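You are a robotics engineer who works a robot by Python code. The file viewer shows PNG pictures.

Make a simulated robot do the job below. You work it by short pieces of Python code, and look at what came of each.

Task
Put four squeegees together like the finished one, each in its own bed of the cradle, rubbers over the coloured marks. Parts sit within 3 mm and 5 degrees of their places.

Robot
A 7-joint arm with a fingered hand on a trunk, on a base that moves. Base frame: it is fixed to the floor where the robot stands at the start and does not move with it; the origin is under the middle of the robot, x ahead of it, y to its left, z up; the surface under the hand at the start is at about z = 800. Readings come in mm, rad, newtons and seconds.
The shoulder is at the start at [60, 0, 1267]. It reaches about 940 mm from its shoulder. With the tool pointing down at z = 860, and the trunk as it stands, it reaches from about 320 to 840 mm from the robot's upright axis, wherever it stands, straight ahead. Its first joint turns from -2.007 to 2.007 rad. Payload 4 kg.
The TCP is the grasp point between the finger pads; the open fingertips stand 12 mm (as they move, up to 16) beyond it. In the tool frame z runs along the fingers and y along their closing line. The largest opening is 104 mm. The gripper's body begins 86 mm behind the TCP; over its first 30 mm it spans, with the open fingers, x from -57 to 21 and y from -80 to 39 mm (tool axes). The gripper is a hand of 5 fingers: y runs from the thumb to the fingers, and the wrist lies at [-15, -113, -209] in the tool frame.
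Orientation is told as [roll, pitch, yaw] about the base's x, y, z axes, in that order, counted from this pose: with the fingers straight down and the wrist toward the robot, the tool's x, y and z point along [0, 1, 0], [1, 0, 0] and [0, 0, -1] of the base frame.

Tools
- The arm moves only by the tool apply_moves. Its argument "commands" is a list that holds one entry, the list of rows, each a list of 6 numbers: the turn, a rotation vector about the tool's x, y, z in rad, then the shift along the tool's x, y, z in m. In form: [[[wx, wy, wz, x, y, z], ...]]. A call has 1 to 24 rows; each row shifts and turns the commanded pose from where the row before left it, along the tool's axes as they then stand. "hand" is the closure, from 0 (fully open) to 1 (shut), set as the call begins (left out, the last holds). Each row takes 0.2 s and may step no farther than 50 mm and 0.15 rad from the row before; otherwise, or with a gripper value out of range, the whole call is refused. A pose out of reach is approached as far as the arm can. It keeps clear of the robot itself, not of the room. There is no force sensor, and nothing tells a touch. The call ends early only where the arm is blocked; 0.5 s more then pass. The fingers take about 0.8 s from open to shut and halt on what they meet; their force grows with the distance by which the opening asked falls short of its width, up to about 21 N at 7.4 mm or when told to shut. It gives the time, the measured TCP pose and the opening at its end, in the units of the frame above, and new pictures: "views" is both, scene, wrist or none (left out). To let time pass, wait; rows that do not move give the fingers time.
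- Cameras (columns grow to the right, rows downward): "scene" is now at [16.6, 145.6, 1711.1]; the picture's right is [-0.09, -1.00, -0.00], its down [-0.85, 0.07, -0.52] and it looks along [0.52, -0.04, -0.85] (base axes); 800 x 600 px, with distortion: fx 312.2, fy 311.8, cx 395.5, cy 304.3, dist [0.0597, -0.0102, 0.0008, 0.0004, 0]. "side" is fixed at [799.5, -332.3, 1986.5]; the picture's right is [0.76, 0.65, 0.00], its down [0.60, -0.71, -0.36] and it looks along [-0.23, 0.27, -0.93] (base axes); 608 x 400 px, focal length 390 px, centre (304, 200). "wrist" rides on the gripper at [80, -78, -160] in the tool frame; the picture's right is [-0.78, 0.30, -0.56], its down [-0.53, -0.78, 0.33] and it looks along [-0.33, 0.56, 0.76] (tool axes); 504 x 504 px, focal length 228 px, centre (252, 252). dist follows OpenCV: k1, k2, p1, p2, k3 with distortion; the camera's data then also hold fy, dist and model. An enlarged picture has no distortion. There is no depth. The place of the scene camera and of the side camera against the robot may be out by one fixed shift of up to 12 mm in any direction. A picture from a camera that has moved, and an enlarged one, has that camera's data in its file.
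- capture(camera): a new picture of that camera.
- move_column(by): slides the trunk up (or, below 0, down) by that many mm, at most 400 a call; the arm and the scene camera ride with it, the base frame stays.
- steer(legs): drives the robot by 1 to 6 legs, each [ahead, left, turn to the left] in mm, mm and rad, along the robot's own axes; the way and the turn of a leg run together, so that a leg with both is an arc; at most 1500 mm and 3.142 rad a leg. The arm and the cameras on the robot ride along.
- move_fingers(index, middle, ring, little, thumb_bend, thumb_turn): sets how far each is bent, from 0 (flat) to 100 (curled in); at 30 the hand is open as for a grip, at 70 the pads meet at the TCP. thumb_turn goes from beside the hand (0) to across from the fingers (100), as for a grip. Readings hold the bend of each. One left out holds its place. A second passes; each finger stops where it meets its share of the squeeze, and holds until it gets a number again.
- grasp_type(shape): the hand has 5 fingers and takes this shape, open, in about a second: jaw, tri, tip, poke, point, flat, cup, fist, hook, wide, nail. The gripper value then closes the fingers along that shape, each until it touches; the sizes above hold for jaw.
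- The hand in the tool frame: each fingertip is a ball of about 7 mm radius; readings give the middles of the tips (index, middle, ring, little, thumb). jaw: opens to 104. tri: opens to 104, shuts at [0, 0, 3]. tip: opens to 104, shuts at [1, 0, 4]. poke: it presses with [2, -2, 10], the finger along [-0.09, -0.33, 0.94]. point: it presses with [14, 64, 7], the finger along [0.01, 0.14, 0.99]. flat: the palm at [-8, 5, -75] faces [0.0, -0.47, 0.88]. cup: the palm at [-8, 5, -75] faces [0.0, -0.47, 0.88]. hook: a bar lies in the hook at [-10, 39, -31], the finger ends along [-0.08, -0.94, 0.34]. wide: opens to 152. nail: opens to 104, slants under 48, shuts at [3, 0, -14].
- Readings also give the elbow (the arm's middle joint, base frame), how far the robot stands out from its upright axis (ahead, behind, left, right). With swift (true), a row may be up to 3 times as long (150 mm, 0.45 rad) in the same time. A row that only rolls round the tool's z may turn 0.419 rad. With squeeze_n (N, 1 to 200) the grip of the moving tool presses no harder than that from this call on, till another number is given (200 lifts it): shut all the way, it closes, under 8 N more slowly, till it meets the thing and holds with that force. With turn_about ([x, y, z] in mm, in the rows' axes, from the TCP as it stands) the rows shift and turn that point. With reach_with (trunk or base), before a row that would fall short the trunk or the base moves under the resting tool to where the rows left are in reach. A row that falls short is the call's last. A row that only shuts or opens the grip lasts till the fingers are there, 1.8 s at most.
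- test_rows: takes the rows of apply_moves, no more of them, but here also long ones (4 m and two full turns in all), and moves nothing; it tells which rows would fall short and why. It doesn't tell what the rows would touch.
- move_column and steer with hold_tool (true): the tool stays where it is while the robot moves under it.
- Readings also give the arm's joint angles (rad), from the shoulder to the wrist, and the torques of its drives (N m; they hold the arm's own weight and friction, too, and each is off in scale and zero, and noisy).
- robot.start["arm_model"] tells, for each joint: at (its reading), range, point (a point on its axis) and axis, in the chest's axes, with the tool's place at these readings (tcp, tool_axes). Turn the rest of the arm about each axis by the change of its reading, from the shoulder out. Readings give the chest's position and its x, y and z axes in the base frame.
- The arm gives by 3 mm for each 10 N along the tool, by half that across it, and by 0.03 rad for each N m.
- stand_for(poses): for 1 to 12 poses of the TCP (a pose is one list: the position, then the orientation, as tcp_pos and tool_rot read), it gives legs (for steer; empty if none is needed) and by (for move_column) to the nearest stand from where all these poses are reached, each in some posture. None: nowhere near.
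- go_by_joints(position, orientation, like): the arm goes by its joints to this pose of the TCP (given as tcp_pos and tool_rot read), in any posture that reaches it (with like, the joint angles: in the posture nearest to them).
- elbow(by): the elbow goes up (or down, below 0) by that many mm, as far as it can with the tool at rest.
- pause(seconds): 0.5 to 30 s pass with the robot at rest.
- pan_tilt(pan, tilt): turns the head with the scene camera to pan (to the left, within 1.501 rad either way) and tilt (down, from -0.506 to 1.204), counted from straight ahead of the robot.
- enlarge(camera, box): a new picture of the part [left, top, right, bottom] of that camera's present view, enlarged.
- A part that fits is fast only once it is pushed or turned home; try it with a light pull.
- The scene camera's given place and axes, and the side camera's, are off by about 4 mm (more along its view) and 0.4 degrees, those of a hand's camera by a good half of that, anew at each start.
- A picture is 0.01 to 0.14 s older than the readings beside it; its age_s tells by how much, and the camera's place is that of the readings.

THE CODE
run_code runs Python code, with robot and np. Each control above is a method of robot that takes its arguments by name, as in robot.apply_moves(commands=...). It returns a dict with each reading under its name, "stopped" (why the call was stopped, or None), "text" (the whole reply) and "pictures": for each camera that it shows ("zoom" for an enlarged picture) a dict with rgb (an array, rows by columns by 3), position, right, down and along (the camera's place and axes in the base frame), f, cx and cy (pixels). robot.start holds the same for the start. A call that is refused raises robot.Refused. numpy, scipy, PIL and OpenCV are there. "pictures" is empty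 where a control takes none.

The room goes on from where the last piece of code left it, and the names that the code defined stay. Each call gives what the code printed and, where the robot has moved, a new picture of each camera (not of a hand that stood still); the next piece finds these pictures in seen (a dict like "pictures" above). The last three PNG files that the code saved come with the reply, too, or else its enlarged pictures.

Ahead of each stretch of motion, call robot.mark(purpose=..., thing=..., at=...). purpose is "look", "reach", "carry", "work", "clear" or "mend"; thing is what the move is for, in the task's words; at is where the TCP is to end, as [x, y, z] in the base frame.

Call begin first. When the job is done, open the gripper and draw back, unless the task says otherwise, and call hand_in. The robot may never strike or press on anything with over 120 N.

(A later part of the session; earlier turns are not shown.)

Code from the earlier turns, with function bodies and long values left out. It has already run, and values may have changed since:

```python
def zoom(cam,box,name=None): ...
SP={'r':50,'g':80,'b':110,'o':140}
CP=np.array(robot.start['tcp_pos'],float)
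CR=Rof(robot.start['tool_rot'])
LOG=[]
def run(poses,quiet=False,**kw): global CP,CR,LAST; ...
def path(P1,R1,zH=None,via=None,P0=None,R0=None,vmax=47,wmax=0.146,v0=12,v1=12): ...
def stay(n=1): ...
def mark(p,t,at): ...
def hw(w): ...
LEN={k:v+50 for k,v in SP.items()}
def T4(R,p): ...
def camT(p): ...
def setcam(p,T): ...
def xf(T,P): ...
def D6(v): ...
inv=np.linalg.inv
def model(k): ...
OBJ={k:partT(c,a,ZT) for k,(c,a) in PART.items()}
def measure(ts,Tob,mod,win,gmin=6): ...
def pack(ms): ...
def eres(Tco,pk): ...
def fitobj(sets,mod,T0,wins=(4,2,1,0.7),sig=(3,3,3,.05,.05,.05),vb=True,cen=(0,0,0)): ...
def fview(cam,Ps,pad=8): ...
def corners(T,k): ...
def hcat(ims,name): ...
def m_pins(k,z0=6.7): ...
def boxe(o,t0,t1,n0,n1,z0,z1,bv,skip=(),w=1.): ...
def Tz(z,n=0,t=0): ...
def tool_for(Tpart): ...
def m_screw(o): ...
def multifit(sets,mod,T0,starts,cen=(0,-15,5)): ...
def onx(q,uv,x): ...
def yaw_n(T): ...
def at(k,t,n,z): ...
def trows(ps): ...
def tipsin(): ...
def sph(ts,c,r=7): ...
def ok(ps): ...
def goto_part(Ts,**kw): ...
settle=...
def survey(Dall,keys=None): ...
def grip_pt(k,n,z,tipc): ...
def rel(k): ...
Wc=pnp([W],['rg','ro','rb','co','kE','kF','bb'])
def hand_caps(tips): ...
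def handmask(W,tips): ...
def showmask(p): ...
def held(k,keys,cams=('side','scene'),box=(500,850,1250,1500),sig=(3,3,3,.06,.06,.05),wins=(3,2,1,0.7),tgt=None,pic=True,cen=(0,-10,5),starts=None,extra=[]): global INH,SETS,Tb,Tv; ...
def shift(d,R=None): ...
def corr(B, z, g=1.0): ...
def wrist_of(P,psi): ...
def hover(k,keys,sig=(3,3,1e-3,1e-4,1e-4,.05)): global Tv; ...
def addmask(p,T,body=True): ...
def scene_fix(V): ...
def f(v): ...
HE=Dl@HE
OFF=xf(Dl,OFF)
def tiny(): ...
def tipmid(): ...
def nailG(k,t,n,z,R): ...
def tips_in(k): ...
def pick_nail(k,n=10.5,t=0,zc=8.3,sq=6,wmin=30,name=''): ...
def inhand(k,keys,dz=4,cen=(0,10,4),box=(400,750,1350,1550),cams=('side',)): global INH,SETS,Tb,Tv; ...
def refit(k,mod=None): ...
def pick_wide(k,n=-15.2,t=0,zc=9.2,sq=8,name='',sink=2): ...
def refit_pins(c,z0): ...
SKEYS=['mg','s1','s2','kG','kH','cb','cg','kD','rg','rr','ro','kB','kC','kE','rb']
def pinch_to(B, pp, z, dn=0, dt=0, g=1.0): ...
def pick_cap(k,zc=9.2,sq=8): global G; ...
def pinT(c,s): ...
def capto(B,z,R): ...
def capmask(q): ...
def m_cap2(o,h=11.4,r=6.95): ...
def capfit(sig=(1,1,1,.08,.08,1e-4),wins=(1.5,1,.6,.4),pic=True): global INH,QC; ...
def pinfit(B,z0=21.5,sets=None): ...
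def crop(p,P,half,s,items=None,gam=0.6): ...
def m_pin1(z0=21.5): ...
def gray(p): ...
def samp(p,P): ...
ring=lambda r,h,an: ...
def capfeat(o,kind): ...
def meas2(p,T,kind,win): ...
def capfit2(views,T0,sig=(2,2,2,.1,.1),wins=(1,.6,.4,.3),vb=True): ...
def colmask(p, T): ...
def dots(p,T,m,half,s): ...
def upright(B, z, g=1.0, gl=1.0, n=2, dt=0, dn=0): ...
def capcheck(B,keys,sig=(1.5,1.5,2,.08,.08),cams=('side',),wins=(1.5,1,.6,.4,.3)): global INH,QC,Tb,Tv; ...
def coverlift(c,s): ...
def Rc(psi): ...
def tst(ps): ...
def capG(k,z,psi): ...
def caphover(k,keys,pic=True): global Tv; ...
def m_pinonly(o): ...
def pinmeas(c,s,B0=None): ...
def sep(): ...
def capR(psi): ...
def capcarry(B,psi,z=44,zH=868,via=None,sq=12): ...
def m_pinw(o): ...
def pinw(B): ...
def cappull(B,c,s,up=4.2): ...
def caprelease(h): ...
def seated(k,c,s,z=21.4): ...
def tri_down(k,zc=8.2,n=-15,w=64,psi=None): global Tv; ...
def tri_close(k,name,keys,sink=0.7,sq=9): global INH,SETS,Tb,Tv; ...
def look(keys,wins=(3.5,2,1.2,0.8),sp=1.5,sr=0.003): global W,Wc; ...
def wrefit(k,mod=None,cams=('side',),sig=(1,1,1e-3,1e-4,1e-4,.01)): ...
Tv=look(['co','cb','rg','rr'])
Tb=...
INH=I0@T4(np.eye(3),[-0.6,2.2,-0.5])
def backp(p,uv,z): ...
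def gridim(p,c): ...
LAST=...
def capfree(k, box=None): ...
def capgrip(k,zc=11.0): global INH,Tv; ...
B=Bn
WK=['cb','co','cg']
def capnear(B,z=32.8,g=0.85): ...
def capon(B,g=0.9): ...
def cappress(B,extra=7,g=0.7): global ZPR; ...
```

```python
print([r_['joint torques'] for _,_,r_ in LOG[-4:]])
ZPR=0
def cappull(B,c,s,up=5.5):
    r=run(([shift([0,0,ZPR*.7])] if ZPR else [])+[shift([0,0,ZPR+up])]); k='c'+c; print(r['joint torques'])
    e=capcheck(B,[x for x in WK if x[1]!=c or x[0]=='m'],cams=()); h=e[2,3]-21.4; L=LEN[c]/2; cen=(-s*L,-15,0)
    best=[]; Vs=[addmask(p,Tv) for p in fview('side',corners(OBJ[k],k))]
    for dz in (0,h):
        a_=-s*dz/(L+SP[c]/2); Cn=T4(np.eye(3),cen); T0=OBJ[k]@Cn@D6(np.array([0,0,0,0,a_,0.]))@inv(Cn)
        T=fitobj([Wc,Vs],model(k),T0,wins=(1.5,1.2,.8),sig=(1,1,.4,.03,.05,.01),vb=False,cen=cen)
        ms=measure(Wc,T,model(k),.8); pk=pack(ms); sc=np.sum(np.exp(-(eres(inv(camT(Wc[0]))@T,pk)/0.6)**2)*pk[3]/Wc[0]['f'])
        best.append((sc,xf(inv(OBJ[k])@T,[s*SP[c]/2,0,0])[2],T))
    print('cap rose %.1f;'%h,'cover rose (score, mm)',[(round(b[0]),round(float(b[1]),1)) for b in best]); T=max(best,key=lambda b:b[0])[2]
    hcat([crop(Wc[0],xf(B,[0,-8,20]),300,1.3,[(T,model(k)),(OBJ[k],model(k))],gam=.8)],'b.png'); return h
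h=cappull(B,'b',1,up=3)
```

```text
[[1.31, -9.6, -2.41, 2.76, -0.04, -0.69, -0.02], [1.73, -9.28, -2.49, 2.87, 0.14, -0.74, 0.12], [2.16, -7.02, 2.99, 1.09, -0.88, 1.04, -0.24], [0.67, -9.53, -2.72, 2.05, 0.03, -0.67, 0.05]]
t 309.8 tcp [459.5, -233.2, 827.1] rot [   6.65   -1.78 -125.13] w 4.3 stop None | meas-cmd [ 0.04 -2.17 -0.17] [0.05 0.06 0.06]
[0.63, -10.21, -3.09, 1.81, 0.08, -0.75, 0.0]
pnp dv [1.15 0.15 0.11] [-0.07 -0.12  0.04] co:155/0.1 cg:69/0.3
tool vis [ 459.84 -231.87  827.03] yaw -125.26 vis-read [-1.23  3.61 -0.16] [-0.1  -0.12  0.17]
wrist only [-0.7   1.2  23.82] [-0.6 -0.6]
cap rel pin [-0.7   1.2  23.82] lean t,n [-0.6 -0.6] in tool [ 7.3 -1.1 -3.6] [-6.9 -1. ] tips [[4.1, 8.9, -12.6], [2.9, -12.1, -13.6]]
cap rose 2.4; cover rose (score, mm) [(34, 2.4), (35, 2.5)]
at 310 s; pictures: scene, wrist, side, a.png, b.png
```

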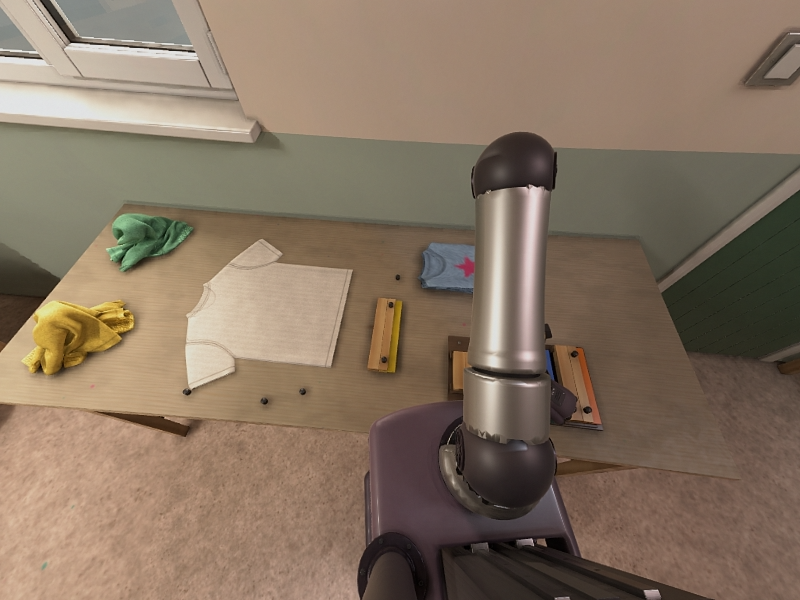

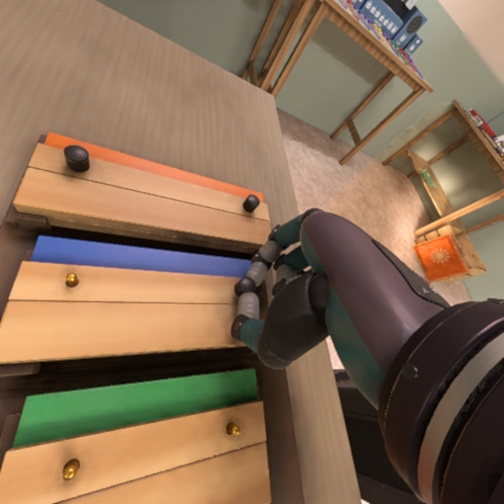

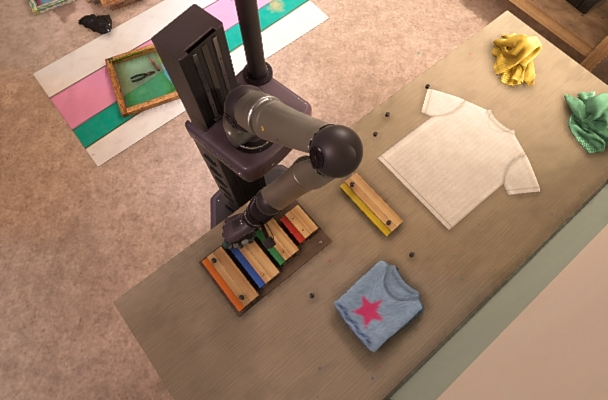

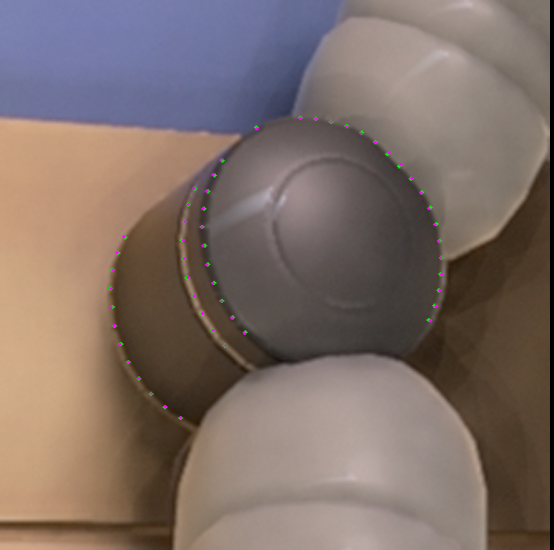

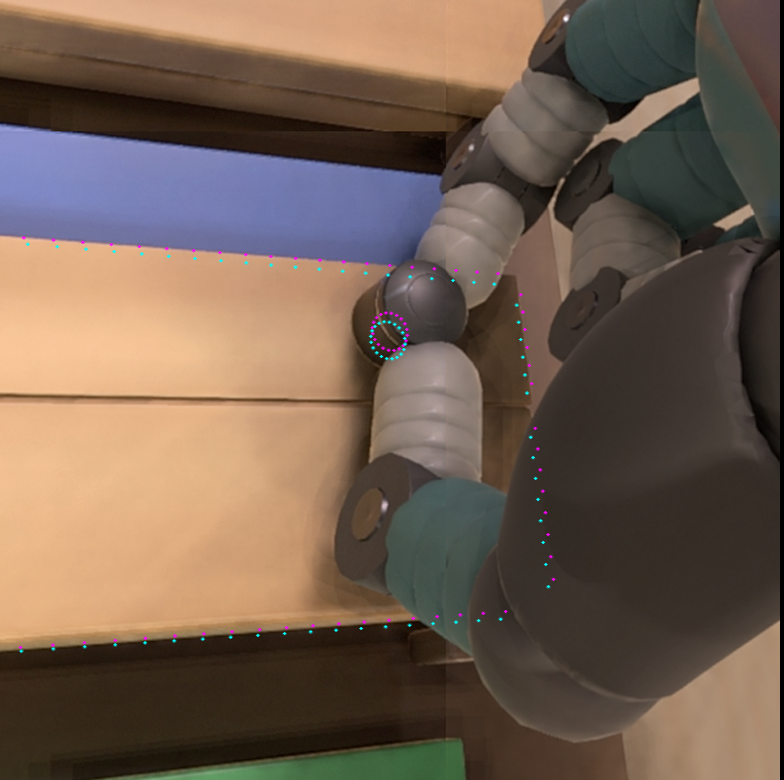

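```python
PCc=np.array([3.7,-0.8,-14.5])
def tocap(k,psi,h,keys,zH=868,via=None):
    mark('work','cap',CP+[0,0,-h]); run([shift([0,0,-h-1.2])],quiet=True); mark('clear','cap',CP+[0,0,25]); run(stay(),hand=hw(26),quiet=True)
    mark('reach','cap',capG(k,11.3,psi)); ps=path(capG(k,25,psi),Rc(psi),zH=zH,v0=12,v1=7,via=via); assert ok(ps); run(ps)
    SKEYS[:]=[x for x in SKEYS if x!=k]; caphover(k,[k]+keys)
OBJ['kF']=T4(np.eye(3),xf(B,[0,0,21.4]))
tocap('kG',-110,h,['co','cb','cg','cr'])
Bn=pinmeas('b',-1)
```

```text
t 314.7 tcp [718.0, -205.6, 811.1] rot [  -0.17   -3.09 -109.84] w 25.3 stop None | meas-cmd [-1.08 -0.13  0.74] [-0.03  0.19  0.15]
pnp dv [-0.55 -1.54 -0.18] [-0.22 -0.07 -0.  ] kG:33/0.2 co:13/0.0 cr:20/0.1
tool vis [ 718.91 -203.96  811.04] yaw -110.06 vis-read [-0.39  2.26 -0.  ] [ 0.09 -0.09  0.09]
capfit [-0.01  0.05 -0.  ] [0. 0.] sd [0.02 0.02 0.   0.01 0.01] ['76/0.24']
pinch rel cap [-0.12  1.47 25.67] [[2.6, 20.0, -14.4], [1.5, -21.0, -14.9]]
pnp dv [ 0.18 -0.03  0.25] [ 0.01  0.02 -0.02] s1:18/0.4 kB:34/0.1 kC:34/0.2 cb:16/0.7 co:137/0.1
fit dv [-0.43 -0.06  0.08] [-0.89 -0.05  0.41] sd [0.26 0.38 0.46] [2.82 0.43 0.18] ['129/0.0', '46/0.1']
cb rel (array([-0.95, -0.48, 11.08]), array([-0.89, -0.04,  0.22]))
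cb flat (array([-0.9 , -0.37, 11.  ]), array([ 0.  , -0.  ,  0.23]))
pnp dv [ 0.6  -0.4   0.21] [-0.02  0.   -0.02] s1:17/0.3 kB:34/0.1 kC:34/0.2 cb:19/0.2 co:128/0.1
side [0.46 0.49] scene [ 0. -0.] both [0.46 0.49] pin rel bed [-55.44  -0.1 ]
at 315 s; pictures: scene, wrist, side, a.png, b.png
```

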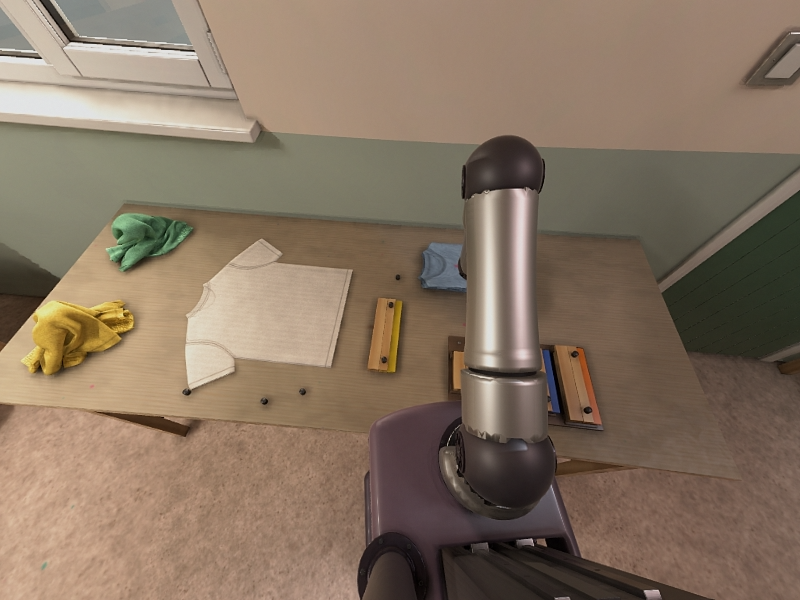

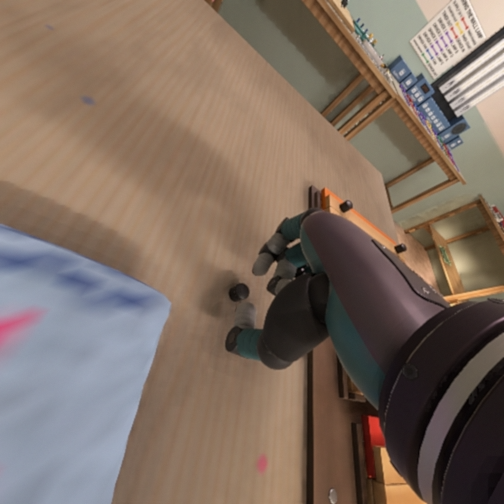

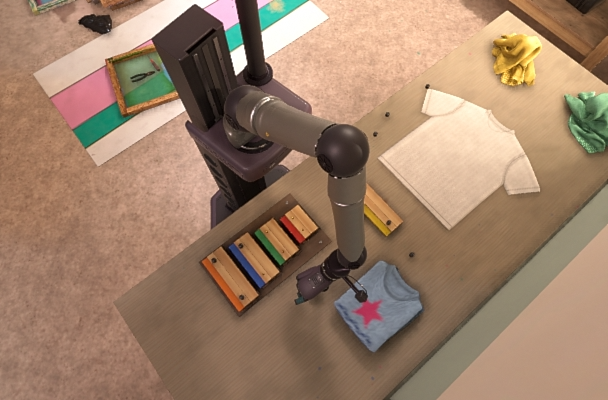

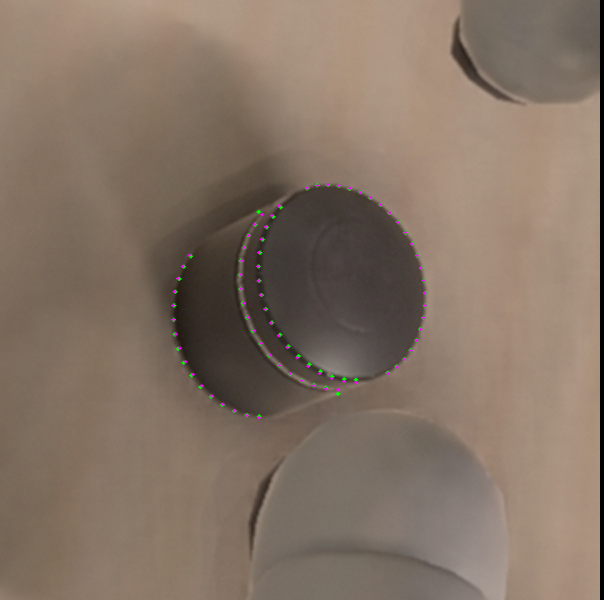

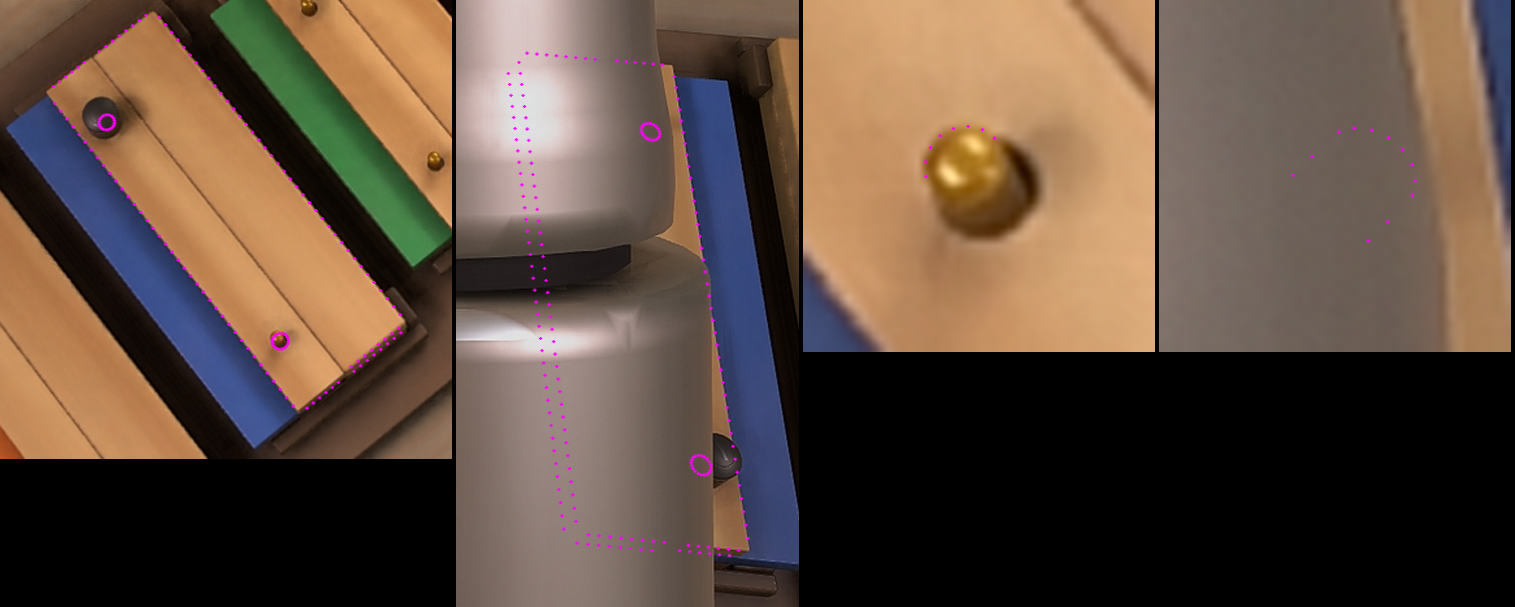

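```python
def capgrip(k,zc=11.6,g=0.65):
    global Tv,INH
    d=OBJ[k][:3,3]+[0,0,zc]-xf(Tv,PCc); T0=inv(Tv)@T4(np.eye(3),OBJ[k][:3,3]-d); d=d*[g,g,1]; G=CP+d; R=CR; h=-d[2]
    r=run([(G+[0,0,h*.5]-d*[.15,.15,0],R),(G+[0,0,h*.15],R),(G,R)],quiet=True); r=run(stay(),hand=1,squeeze_n=8)
    w=colmask(setcam(zoom('wrist',[205,245,289,329]),HE),np.eye(4)); best=[]
    for dx in (-2,0,2):
        for dy in (-1.5,1.5):
            T,ms=capfit2([(w,'wrist')],T4(np.eye(3),[dx,dy,0])@T0,sig=(2,2,1,.03,.03),wins=(1.5,1,.6,.4,.3),vb=False); pk=pack(ms[0])
            best.append((np.sum(np.exp(-(eres(inv(HE)@T,pk)/.5)**2)),T,ms))
    sc,INH,ms=max(best,key=lambda b:b[0])
    print('score',[round(b[0]) for b in best],'in tool',INH[:3,3].round(1),np.degrees(-INH[:2,2]).round(1),'tips rel cap (tool axes)',(np.array(LAST['fingertips'])[[0,4]]+OFF-INH[:3,3]).round(1).tolist()); hcat([dots(w,INH,ms[0],110,2.5)],'a.png')
capgrip('kG')
```

```text
t 317.4 tcp [718.4, -206.0, 797.0] rot [  -0.17   -3.09 -109.84] w 8.3 stop None | meas-cmd [-0.58 -1.08  0.02] [ 0.   -0.03  0.22]
score [34, 11, 35, 34, 31, 35] in tool [ 4.7 -1.8 -3. ] [ 0.2 -3.2] tips rel cap (tool axes) [[-0.2, 12.8, -9.9], [-2.8, -10.8, -11.8]]
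at 317 s; pictures: scene, wrist, side, a.png
```

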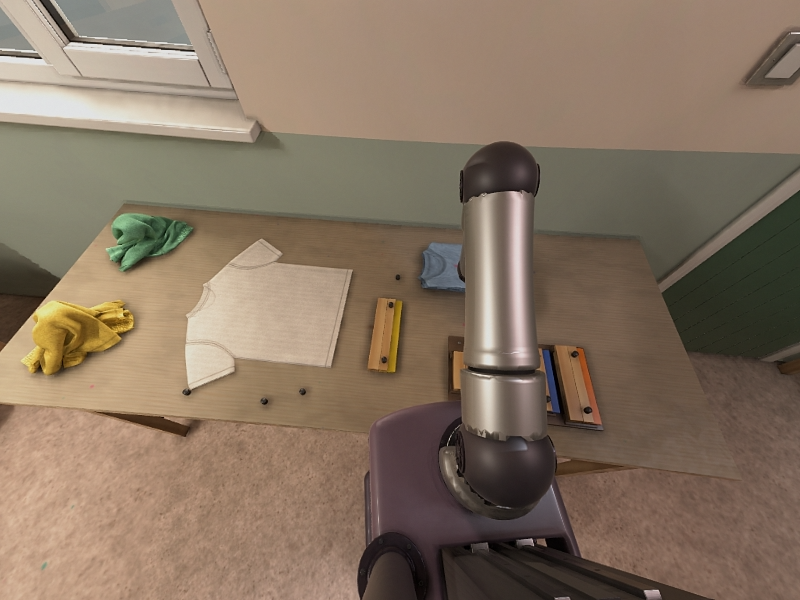

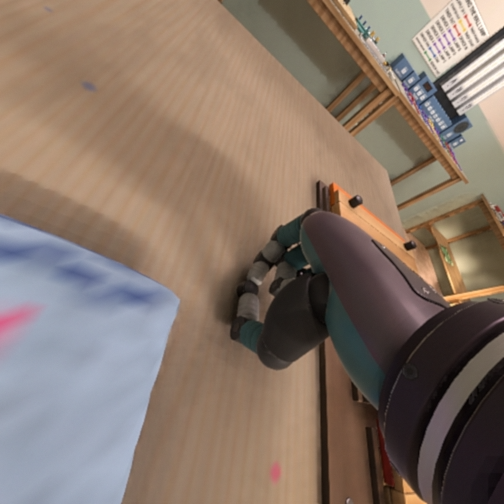

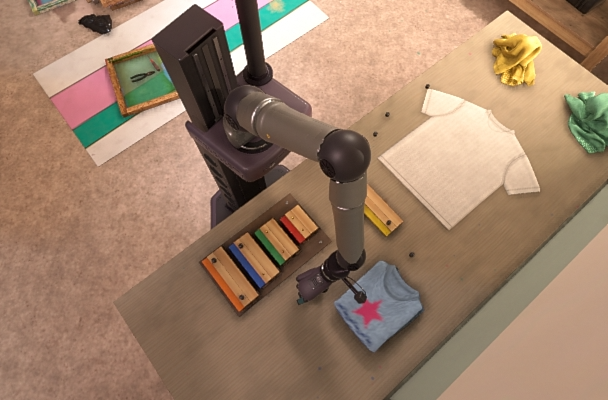

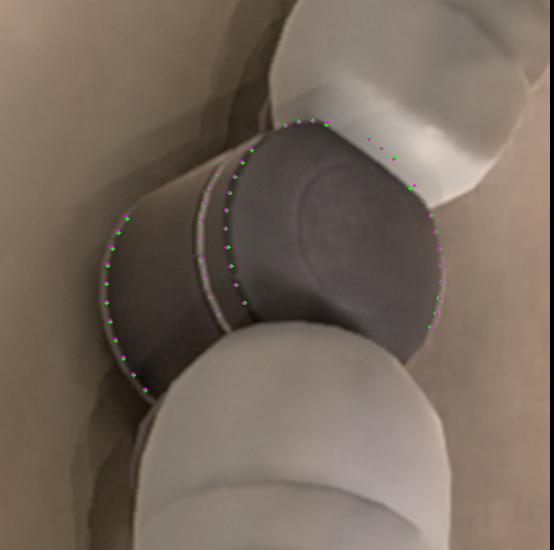

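```python
B=Bn; capcarry(B,-110,z=45,zH=866)
WK=['cb','co','cg','cr']; e=capcheck(B,WK); Bw=pinw(B)
```

```text
sep 22.97259236568655
t 320.3 tcp [568.6, -252.7, 852.5] rot [  -0.17   -3.09 -109.84] w 7.3 stop None | meas-cmd [-0.6   0.83  2.75] [ 0.08 -0.07  0.15]
pnp dv [ 0.55 -0.49 -0.64] [-0.24 -0.04 -0.03] cb:82/0.2 co:75/0.1 cg:138/0.1
tool vis [ 569.8  -252.68  852.32] yaw -109.96 vis-read [-1.45  3.48  0.64] [ 0.11 -0.04  0.09]
wrist only [-1.24 -1.44 47.86] [-0.3  1.2]
capfit [-0.25 -0.14 -0.38] [ 0.36 -0.03] sd [0.17 0.12 0.26 0.87 0.38] ['44/0.29', '11/0.22']
cap rel pin [-1.01 -1.31 47.49] lean t,n [-0.3  1.5] in tool [ 5.2 -2.2 -2.9] [-0.3 -4.5] tips [[3.7, 10.2, -13.3], [3.4, -12.7, -15.1]]
fit dv [0.19 0.07 0.  ] [-0.  0.  0.] sd [0.18 0.16 0.  ] [0.01 0.01 0.01] ['11/0.1']
wrist pin [0.19 0.07]
at 320 s; pictures: scene, wrist, side, a.png, b.png
```

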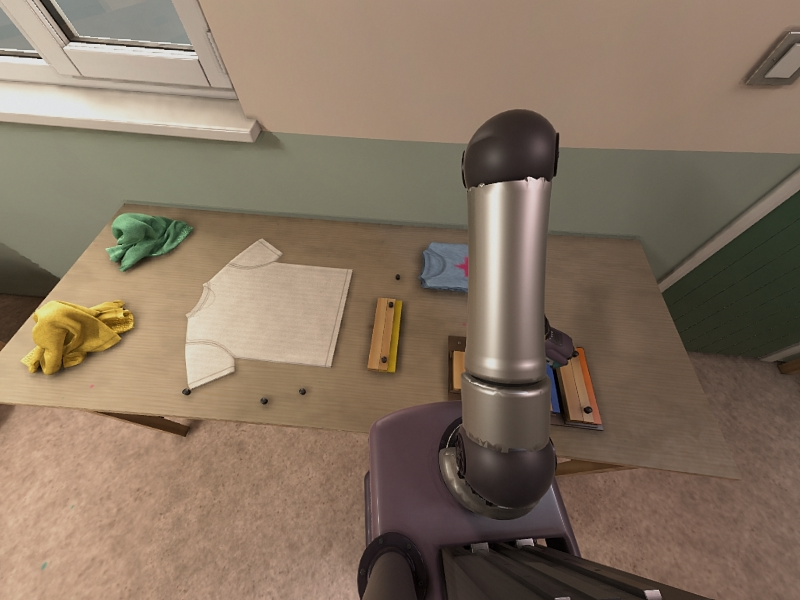

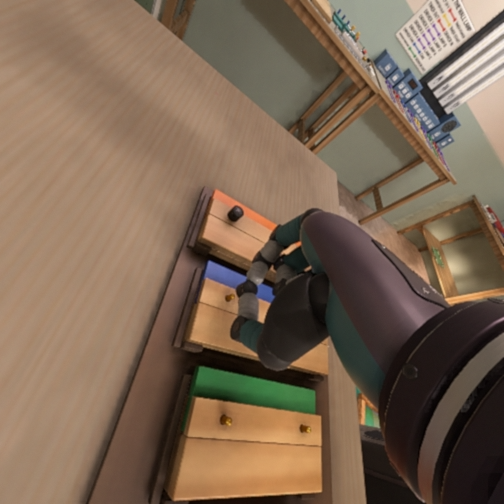

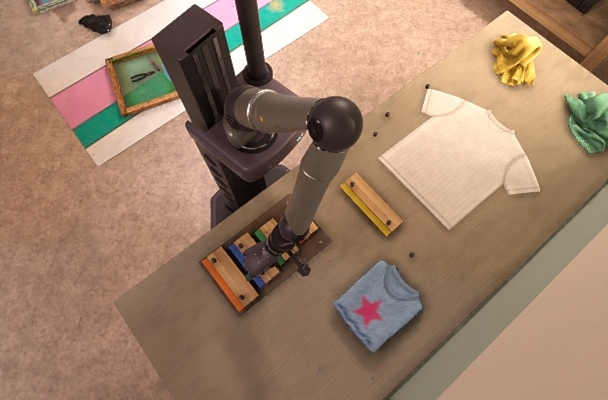

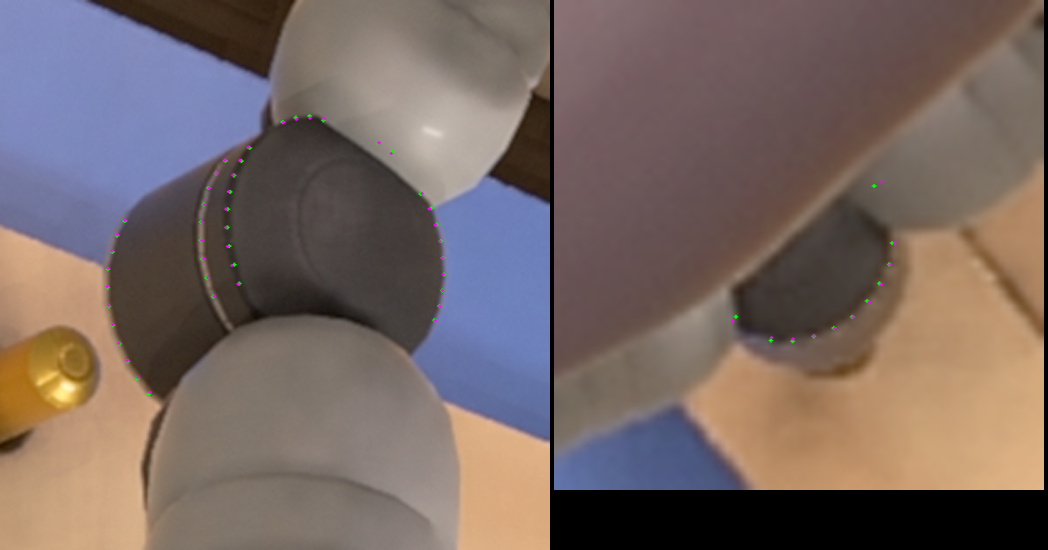

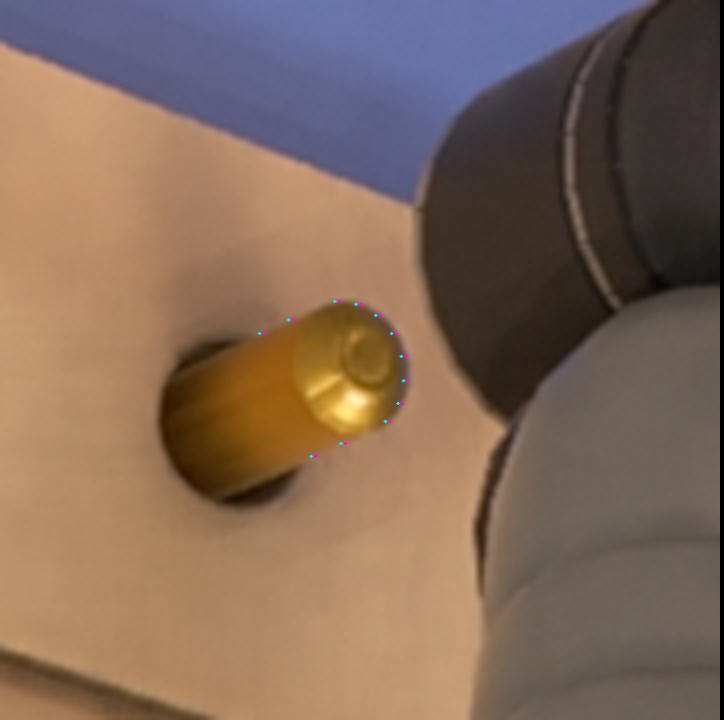

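```python
B[:3,3]=0.4*B[:3,3]+0.6*Bw[:3,3]
e=capnear(B,z=33,g=0.7)
if np.linalg.norm(e[:2,3])<1.3 and e[2,3]>30.8: e=capon(B,0.7)
```

```text
t 321.4 tcp [568.2, -256.5, 836.6] rot [   0.17   -4.47 -109.95] w 7.3 stop None | meas-cmd [-0.66 -2.96 -1.25] [0.06 0.16 0.03]
pnp dv [-0.34 -0.72 -0.7 ] [-0.19 -0.03 -0.09] cb:66/0.1 co:71/0.1 cg:103/0.2
tool vis [ 568.56 -255.26  836.13] yaw -110.01 vis-read [-0.66  3.16  0.24] [ 0.09 -0.    0.15]
wrist only [-0.19  1.57 31.06] [-0.5 -0.5]
capfit [0.09 0.03 0.13] [0.23 0.03] sd [0.17 0.11 0.26 0.87 0.33] ['44/0.23', '14/0.38']
cap rel pin [-0.26  1.49 31.19] lean t,n [-0.6 -0.3] in tool [ 5.1 -2.1 -2.8] [-0.6 -4.1] tips [[3.7, 10.2, -13.3], [3.4, -12.7, -15.1]]
at 321 s; pictures: scene, wrist, side, a.png
```

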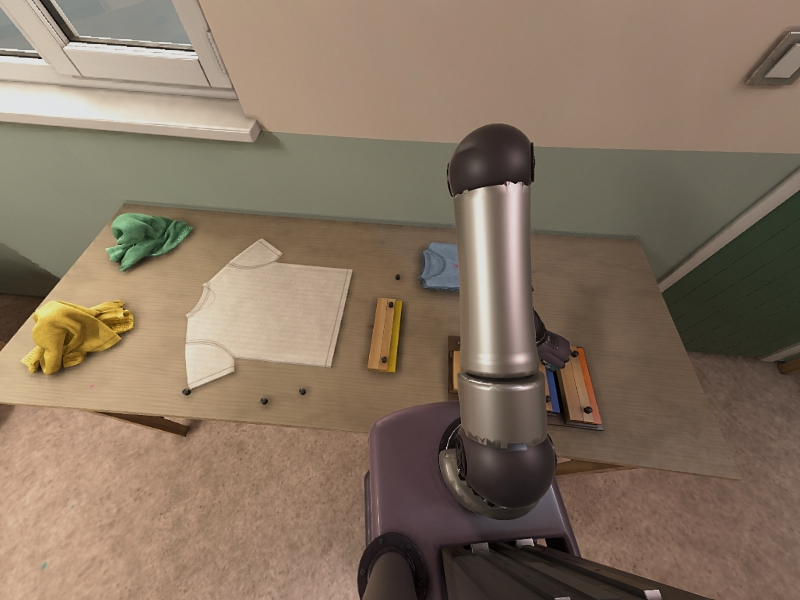

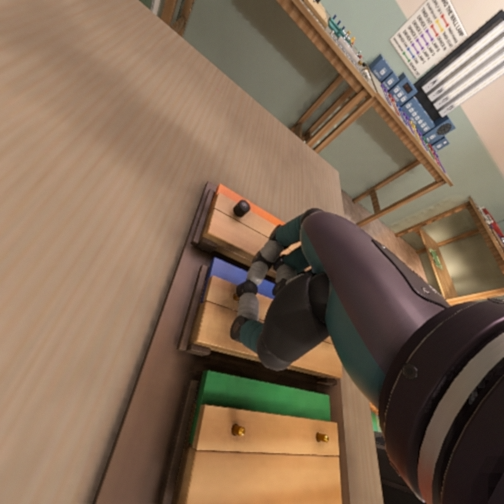

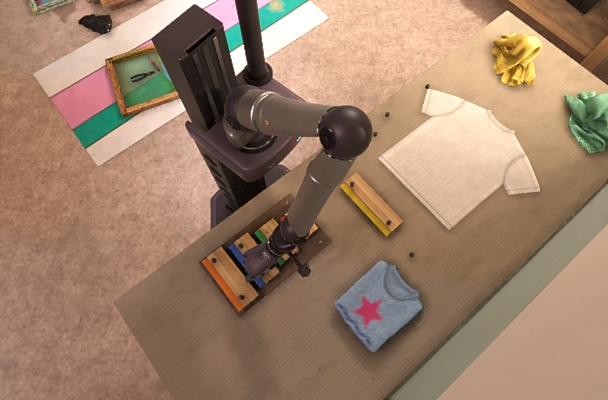

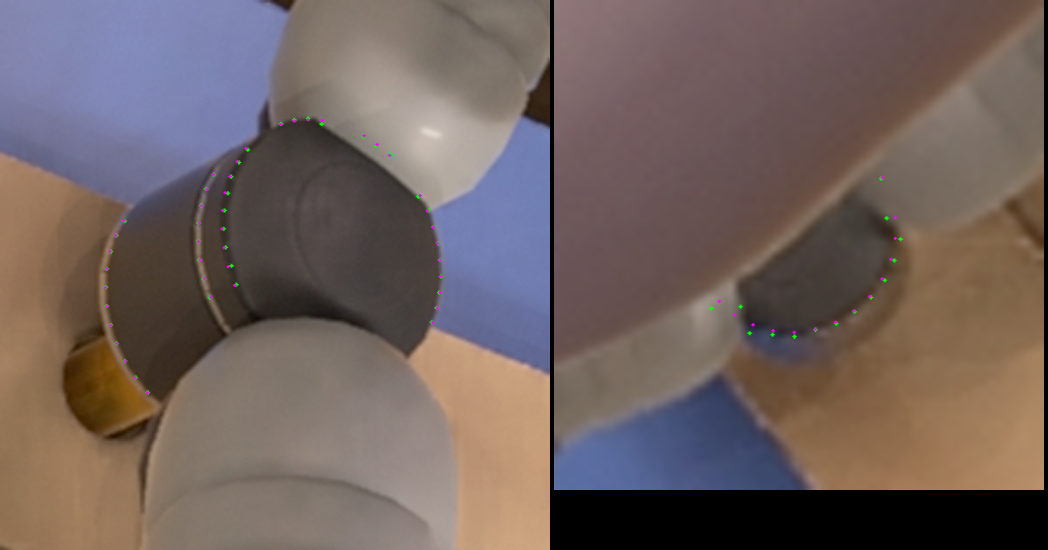

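```python
d=corr(B,31.2,0.75); run([shift(d)]); e=capcheck(B,WK)
if np.linalg.norm(e[:2,3])<0.9: e=capon(B,0.6)
```

```text
t 321.8 tcp [567.3, -255.4, 836.9] rot [   0.17   -4.47 -109.95] w 7.3 stop None | meas-cmd [-1.26 -1.28  0.75] [-0.04 -0.06  0.07]
pnp dv [ 0.72 -1.26 -0.21] [-0.16 -0.   -0.04] cb:59/0.1 co:66/0.1 cg:103/0.2
tool vis [ 568.71 -254.25  835.79] yaw -110.00 vis-read [-1.67  2.37  0.78] [ 0.04 -0.    0.13]
wrist only [-0.17  0.55 30.74] [-0.5 -0.5]
capfit [0.09 0.05 0.13] [0.09 0.02] sd [0.15 0.1  0.22 0.8  0.33] ['45/0.24', '13/0.21']
cap rel pin [-0.25  0.47 30.87] lean t,n [-0.5 -0.4] in tool [ 5.1 -2.1 -2.8] [-0.6 -3.9] tips [[3.7, 10.2, -13.3], [3.4, -12.7, -15.1]]
t 322.9 tcp [568.8, -256.5, 832.4] rot [   0.17   -4.47 -109.95] w 7.3 stop None | meas-cmd [ 0.18 -2.55  1.48] [-0.04 -0.05  0.06]
pnp dv [ 0.14 -0.67 -0.57] [-0.04  0.05 -0.14] cb:52/0.2 co:68/0.1 cg:101/0.2
tool vis [ 569.1  -254.    831.35] yaw -109.97 vis-read [-1.28  2.68  0.7 ] [-0.02  0.09  0.25]
wrist only [-0.44  0.17 26.36] [-1.  -0.5]
capfit [0.03 0.   0.05] [0.11 0.03] sd [0.14 0.1  0.22 0.8  0.34] ['46/0.25', '13/0.29']
cap rel pin [-0.46  0.14 26.41] lean t,n [-1.  -0.4] in tool [ 5.  -2.1 -2.8] [-1.  -3.9] tips [[3.7, 10.2, -13.3], [3.4, -12.7, -15.1]]
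at 323 s; pictures: scene, wrist, side, a.png
```

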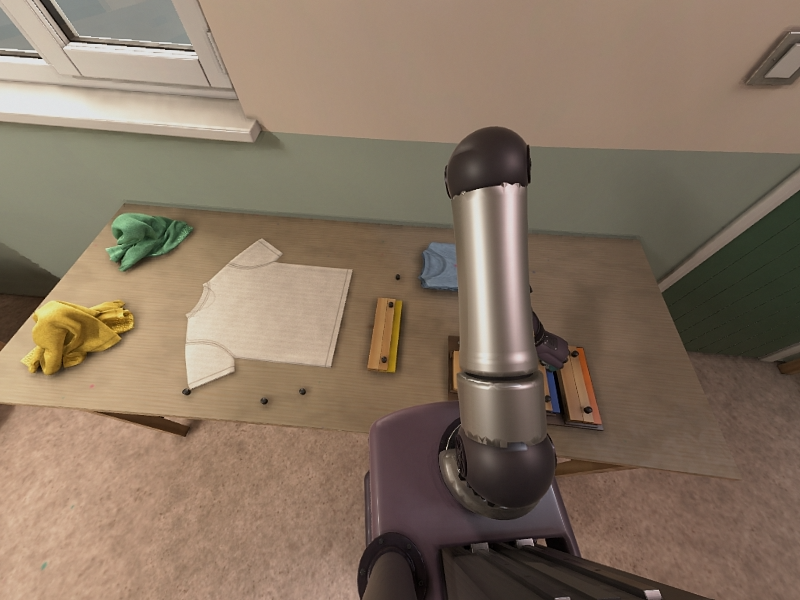

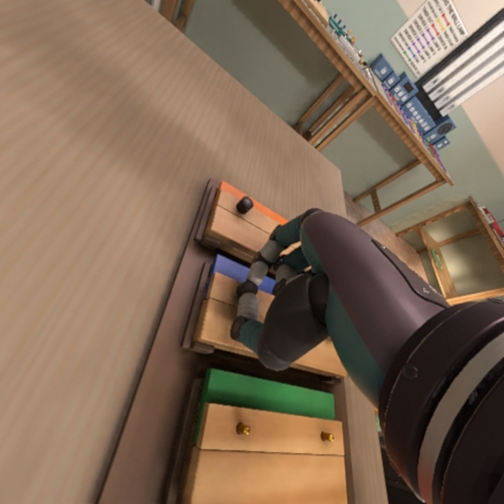

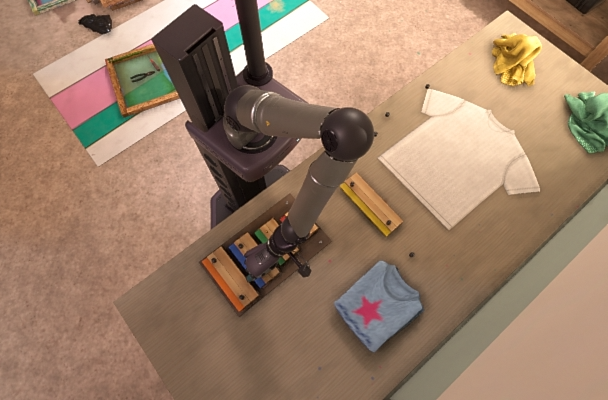

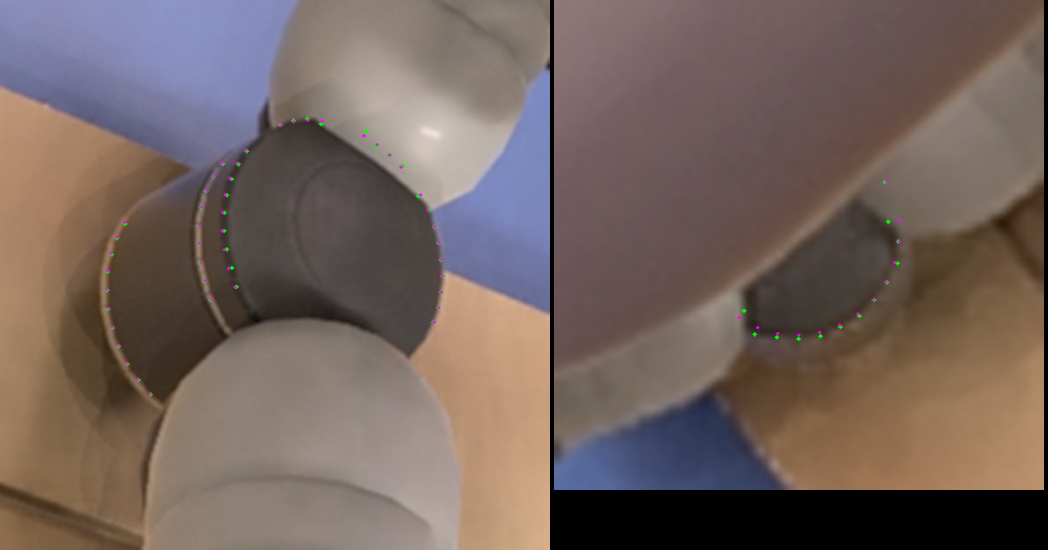

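```python
e=cappress(B)
if e[2,3]<22: h=cappull(B,'b',-1,up=6.5)
```

```text
t 324.1 tcp [569.0, -255.6, 825.6] rot [   0.29   -4.58 -109.89] w 7.6 stop None | meas-cmd [ 0.2  -1.76  6.25] [-0.13 -0.18  0.09]
pnp dv [ 1.11 -0.35  0.2 ] [ 0.    0.07 -0.14] cb:48/0.1 co:65/0.1 cg:99/0.2
tool vis [ 568.56 -253.98  825.61] yaw -109.91 vis-read [-2.6   2.49  0.65] [-0.06  0.12  0.26]
wrist only [-0.17  0.18 22.1 ] [ 0.1 -1. ]
capfit [-0.17 -0.11 -0.25] [0.25 0.07] sd [0.18 0.12 0.26 0.7  0.31] ['47/0.23', '11/0.37']
cap rel pin [-0.01  0.29 21.85] lean t,n [-0.  -0.8] in tool [ 5.1 -1.9 -4. ] [-0.1 -4. ] tips [[3.6, 10.0, -13.7], [2.4, -13.2, -15.8]]
arm gave 6.267255954925737
t 325.8 tcp [567.6, -254.4, 831.5] rot [   0.11   -4.53 -109.89] w 6.1 stop None | meas-cmd [-0.96 -0.42 -6.88] [0.28 0.02 0.01]
[1.48, -11.35, -3.36, -0.06, -0.13, -0.98, 0.01]
pnp dv [0.48 0.19 0.71] [-0.01 -0.   -0.13] co:72/0.1 cg:101/0.2
tool vis [ 568.08 -253.38  832.16] yaw -109.94 vis-read [-2.29  2.74 -0.42] [-0.03  0.04  0.28]
wrist only [ 0.47 -0.36 27.41] [ 1.6 -0.9]
cap rel pin [ 0.47 -0.36 27.41] lean t,n [ 1.6 -0.9] in tool [ 5.1 -2.2 -3. ] [ 1.7 -3.9] tips [[3.1, 10.4, -12.6], [2.5, -13.5, -14.7]]
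cap rose 6.0; cover rose (score, mm) [(8, 3.6), (13, 5.4)]
at 326 s; pictures: scene, wrist, side, a.png, b.png
```

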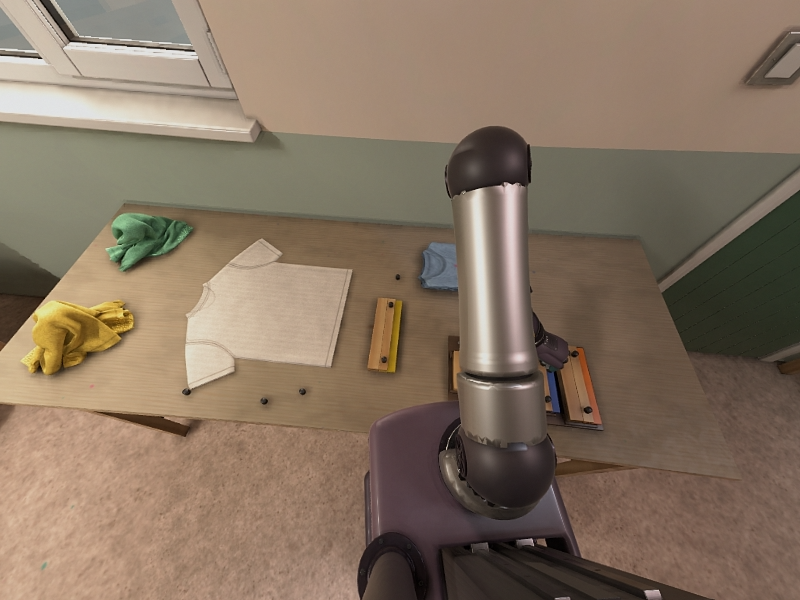

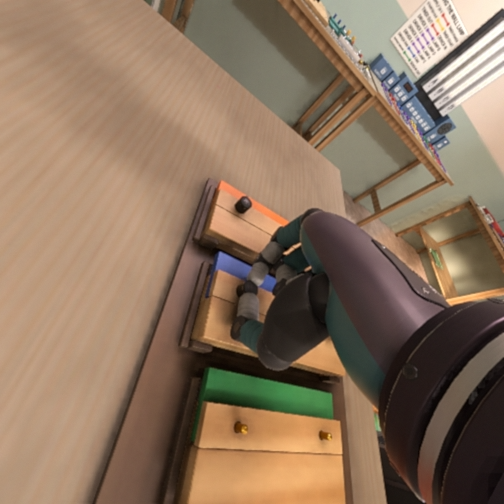

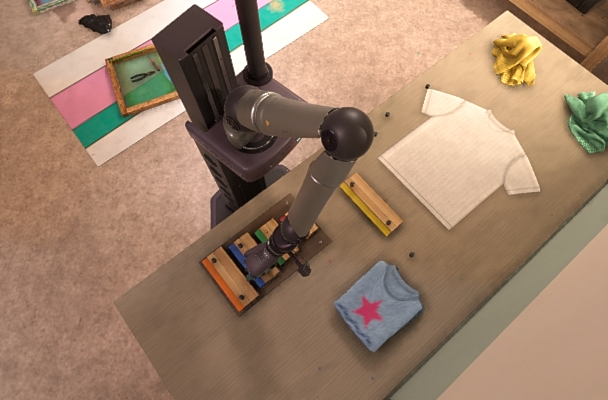

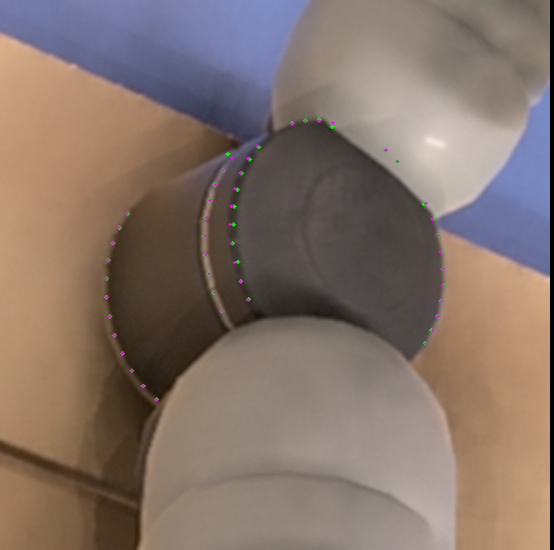

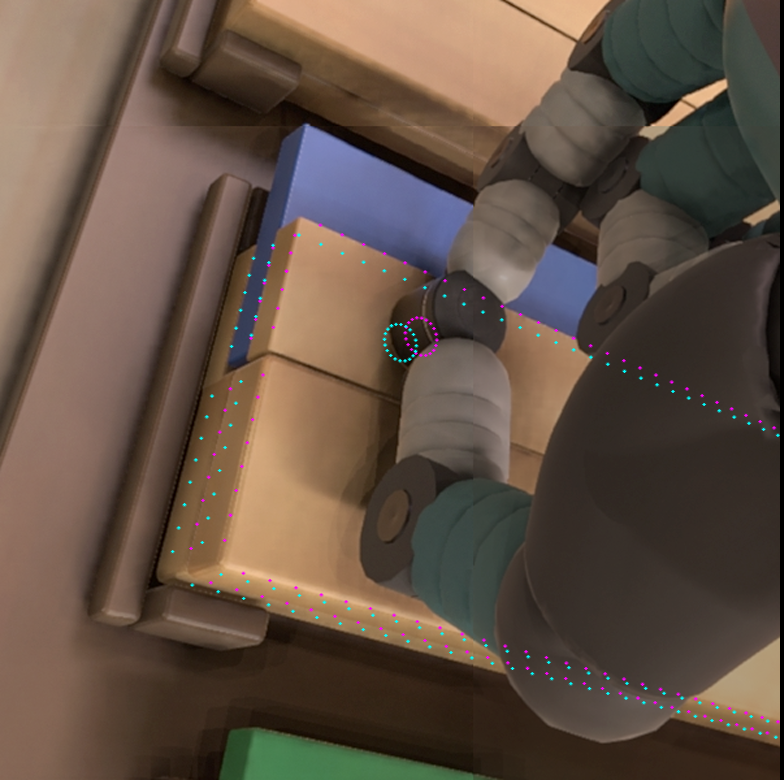

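```python
OBJ['kG']=T4(np.eye(3),xf(B,[0,0,21.4]))
tocap('kE',-50,h,[],zH=875)
SKEYS[:]=['s1','s2','kB','kC','kA','cg','cb','co']
hcat(settle('cb'),'c.png'); Bn=pinmeas('g',1)
```

```text
t 331.2 tcp [876.7, 85.0, 809.5] rot [ -0.11  -3.38 -49.56] w 27.0 stop None | meas-cmd [-0.98 -0.22 -0.86] [-0.36 -0.16  0.43]
pnp dv [-1.32 -1.62 -2.01] [ 0.01 -0.01  0.  ] kE:28/0.1
tool vis [877.35  85.8  810.  ] yaw -49.90 vis-read [-0.61  1.21  1.44] [-0.01 -0.06  0.18]
capfit [-0.02 -0.01  0.  ] [ 0. -0.] sd [0.03 0.03 0.   0.01 0.01] ['76/0.26']
pinch rel cap [-0.37  0.69 24.62] [[2.3, 20.6, -14.1], [1.9, -21.2, -14.5]]
pnp dv [ 0.32 -0.22  0.18] [-0.    0.01 -0.03] kB:34/0.1 kC:34/0.2 kA:34/0.2 cg:6/0.2 cb:146/0.1 co:153/0.1
fit dv [-0.05  0.19  0.19] [ 0.24 -0.05 -0.11] sd [0.21 0.19 0.37] [1.23 0.38 0.18] ['123/0.1', '151/0.1']
cb rel (array([-0.95, -0.18, 11.19]), array([ 0.24, -0.05,  0.12]))
cb flat (array([-0.94, -0.14, 11.  ]), array([ 0.  , -0.  ,  0.12]))
pnp dv [ 0.43 -0.26  0.1 ] [-0.    0.01 -0.03] kB:34/0.1 kC:34/0.2 kA:34/0.1 cg:6/0.1 cb:149/0.1 co:154/0.1
fit dv [-0.07 -0.1   0.02] [-0.21  0.12  0.02] sd [0.15 0.32 0.5 ] [2.07 0.68 0.23] ['128/0.1', '42/0.2']
cg rel (array([ 0.27,  0.43, 11.02]), array([-0.21,  0.12, -0.18]))
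cg flat (array([ 0.27,  0.46, 11.  ]), array([-0.  ,  0.  , -0.19]))
pnp dv [ 0.41 -0.17  0.08] [ 0.    0.01 -0.02] kB:34/0.1 kC:34/0.2 kA:34/0.1 cg:6/0.1 cb:147/0.1 co:152/0.1
side [ 0.52 -0.06] scene [0. 0.] both [ 0.52 -0.06] pin rel bed [40.8   0.27]
at 331 s; pictures: scene, wrist, side, a.png, c.png, b.png
```

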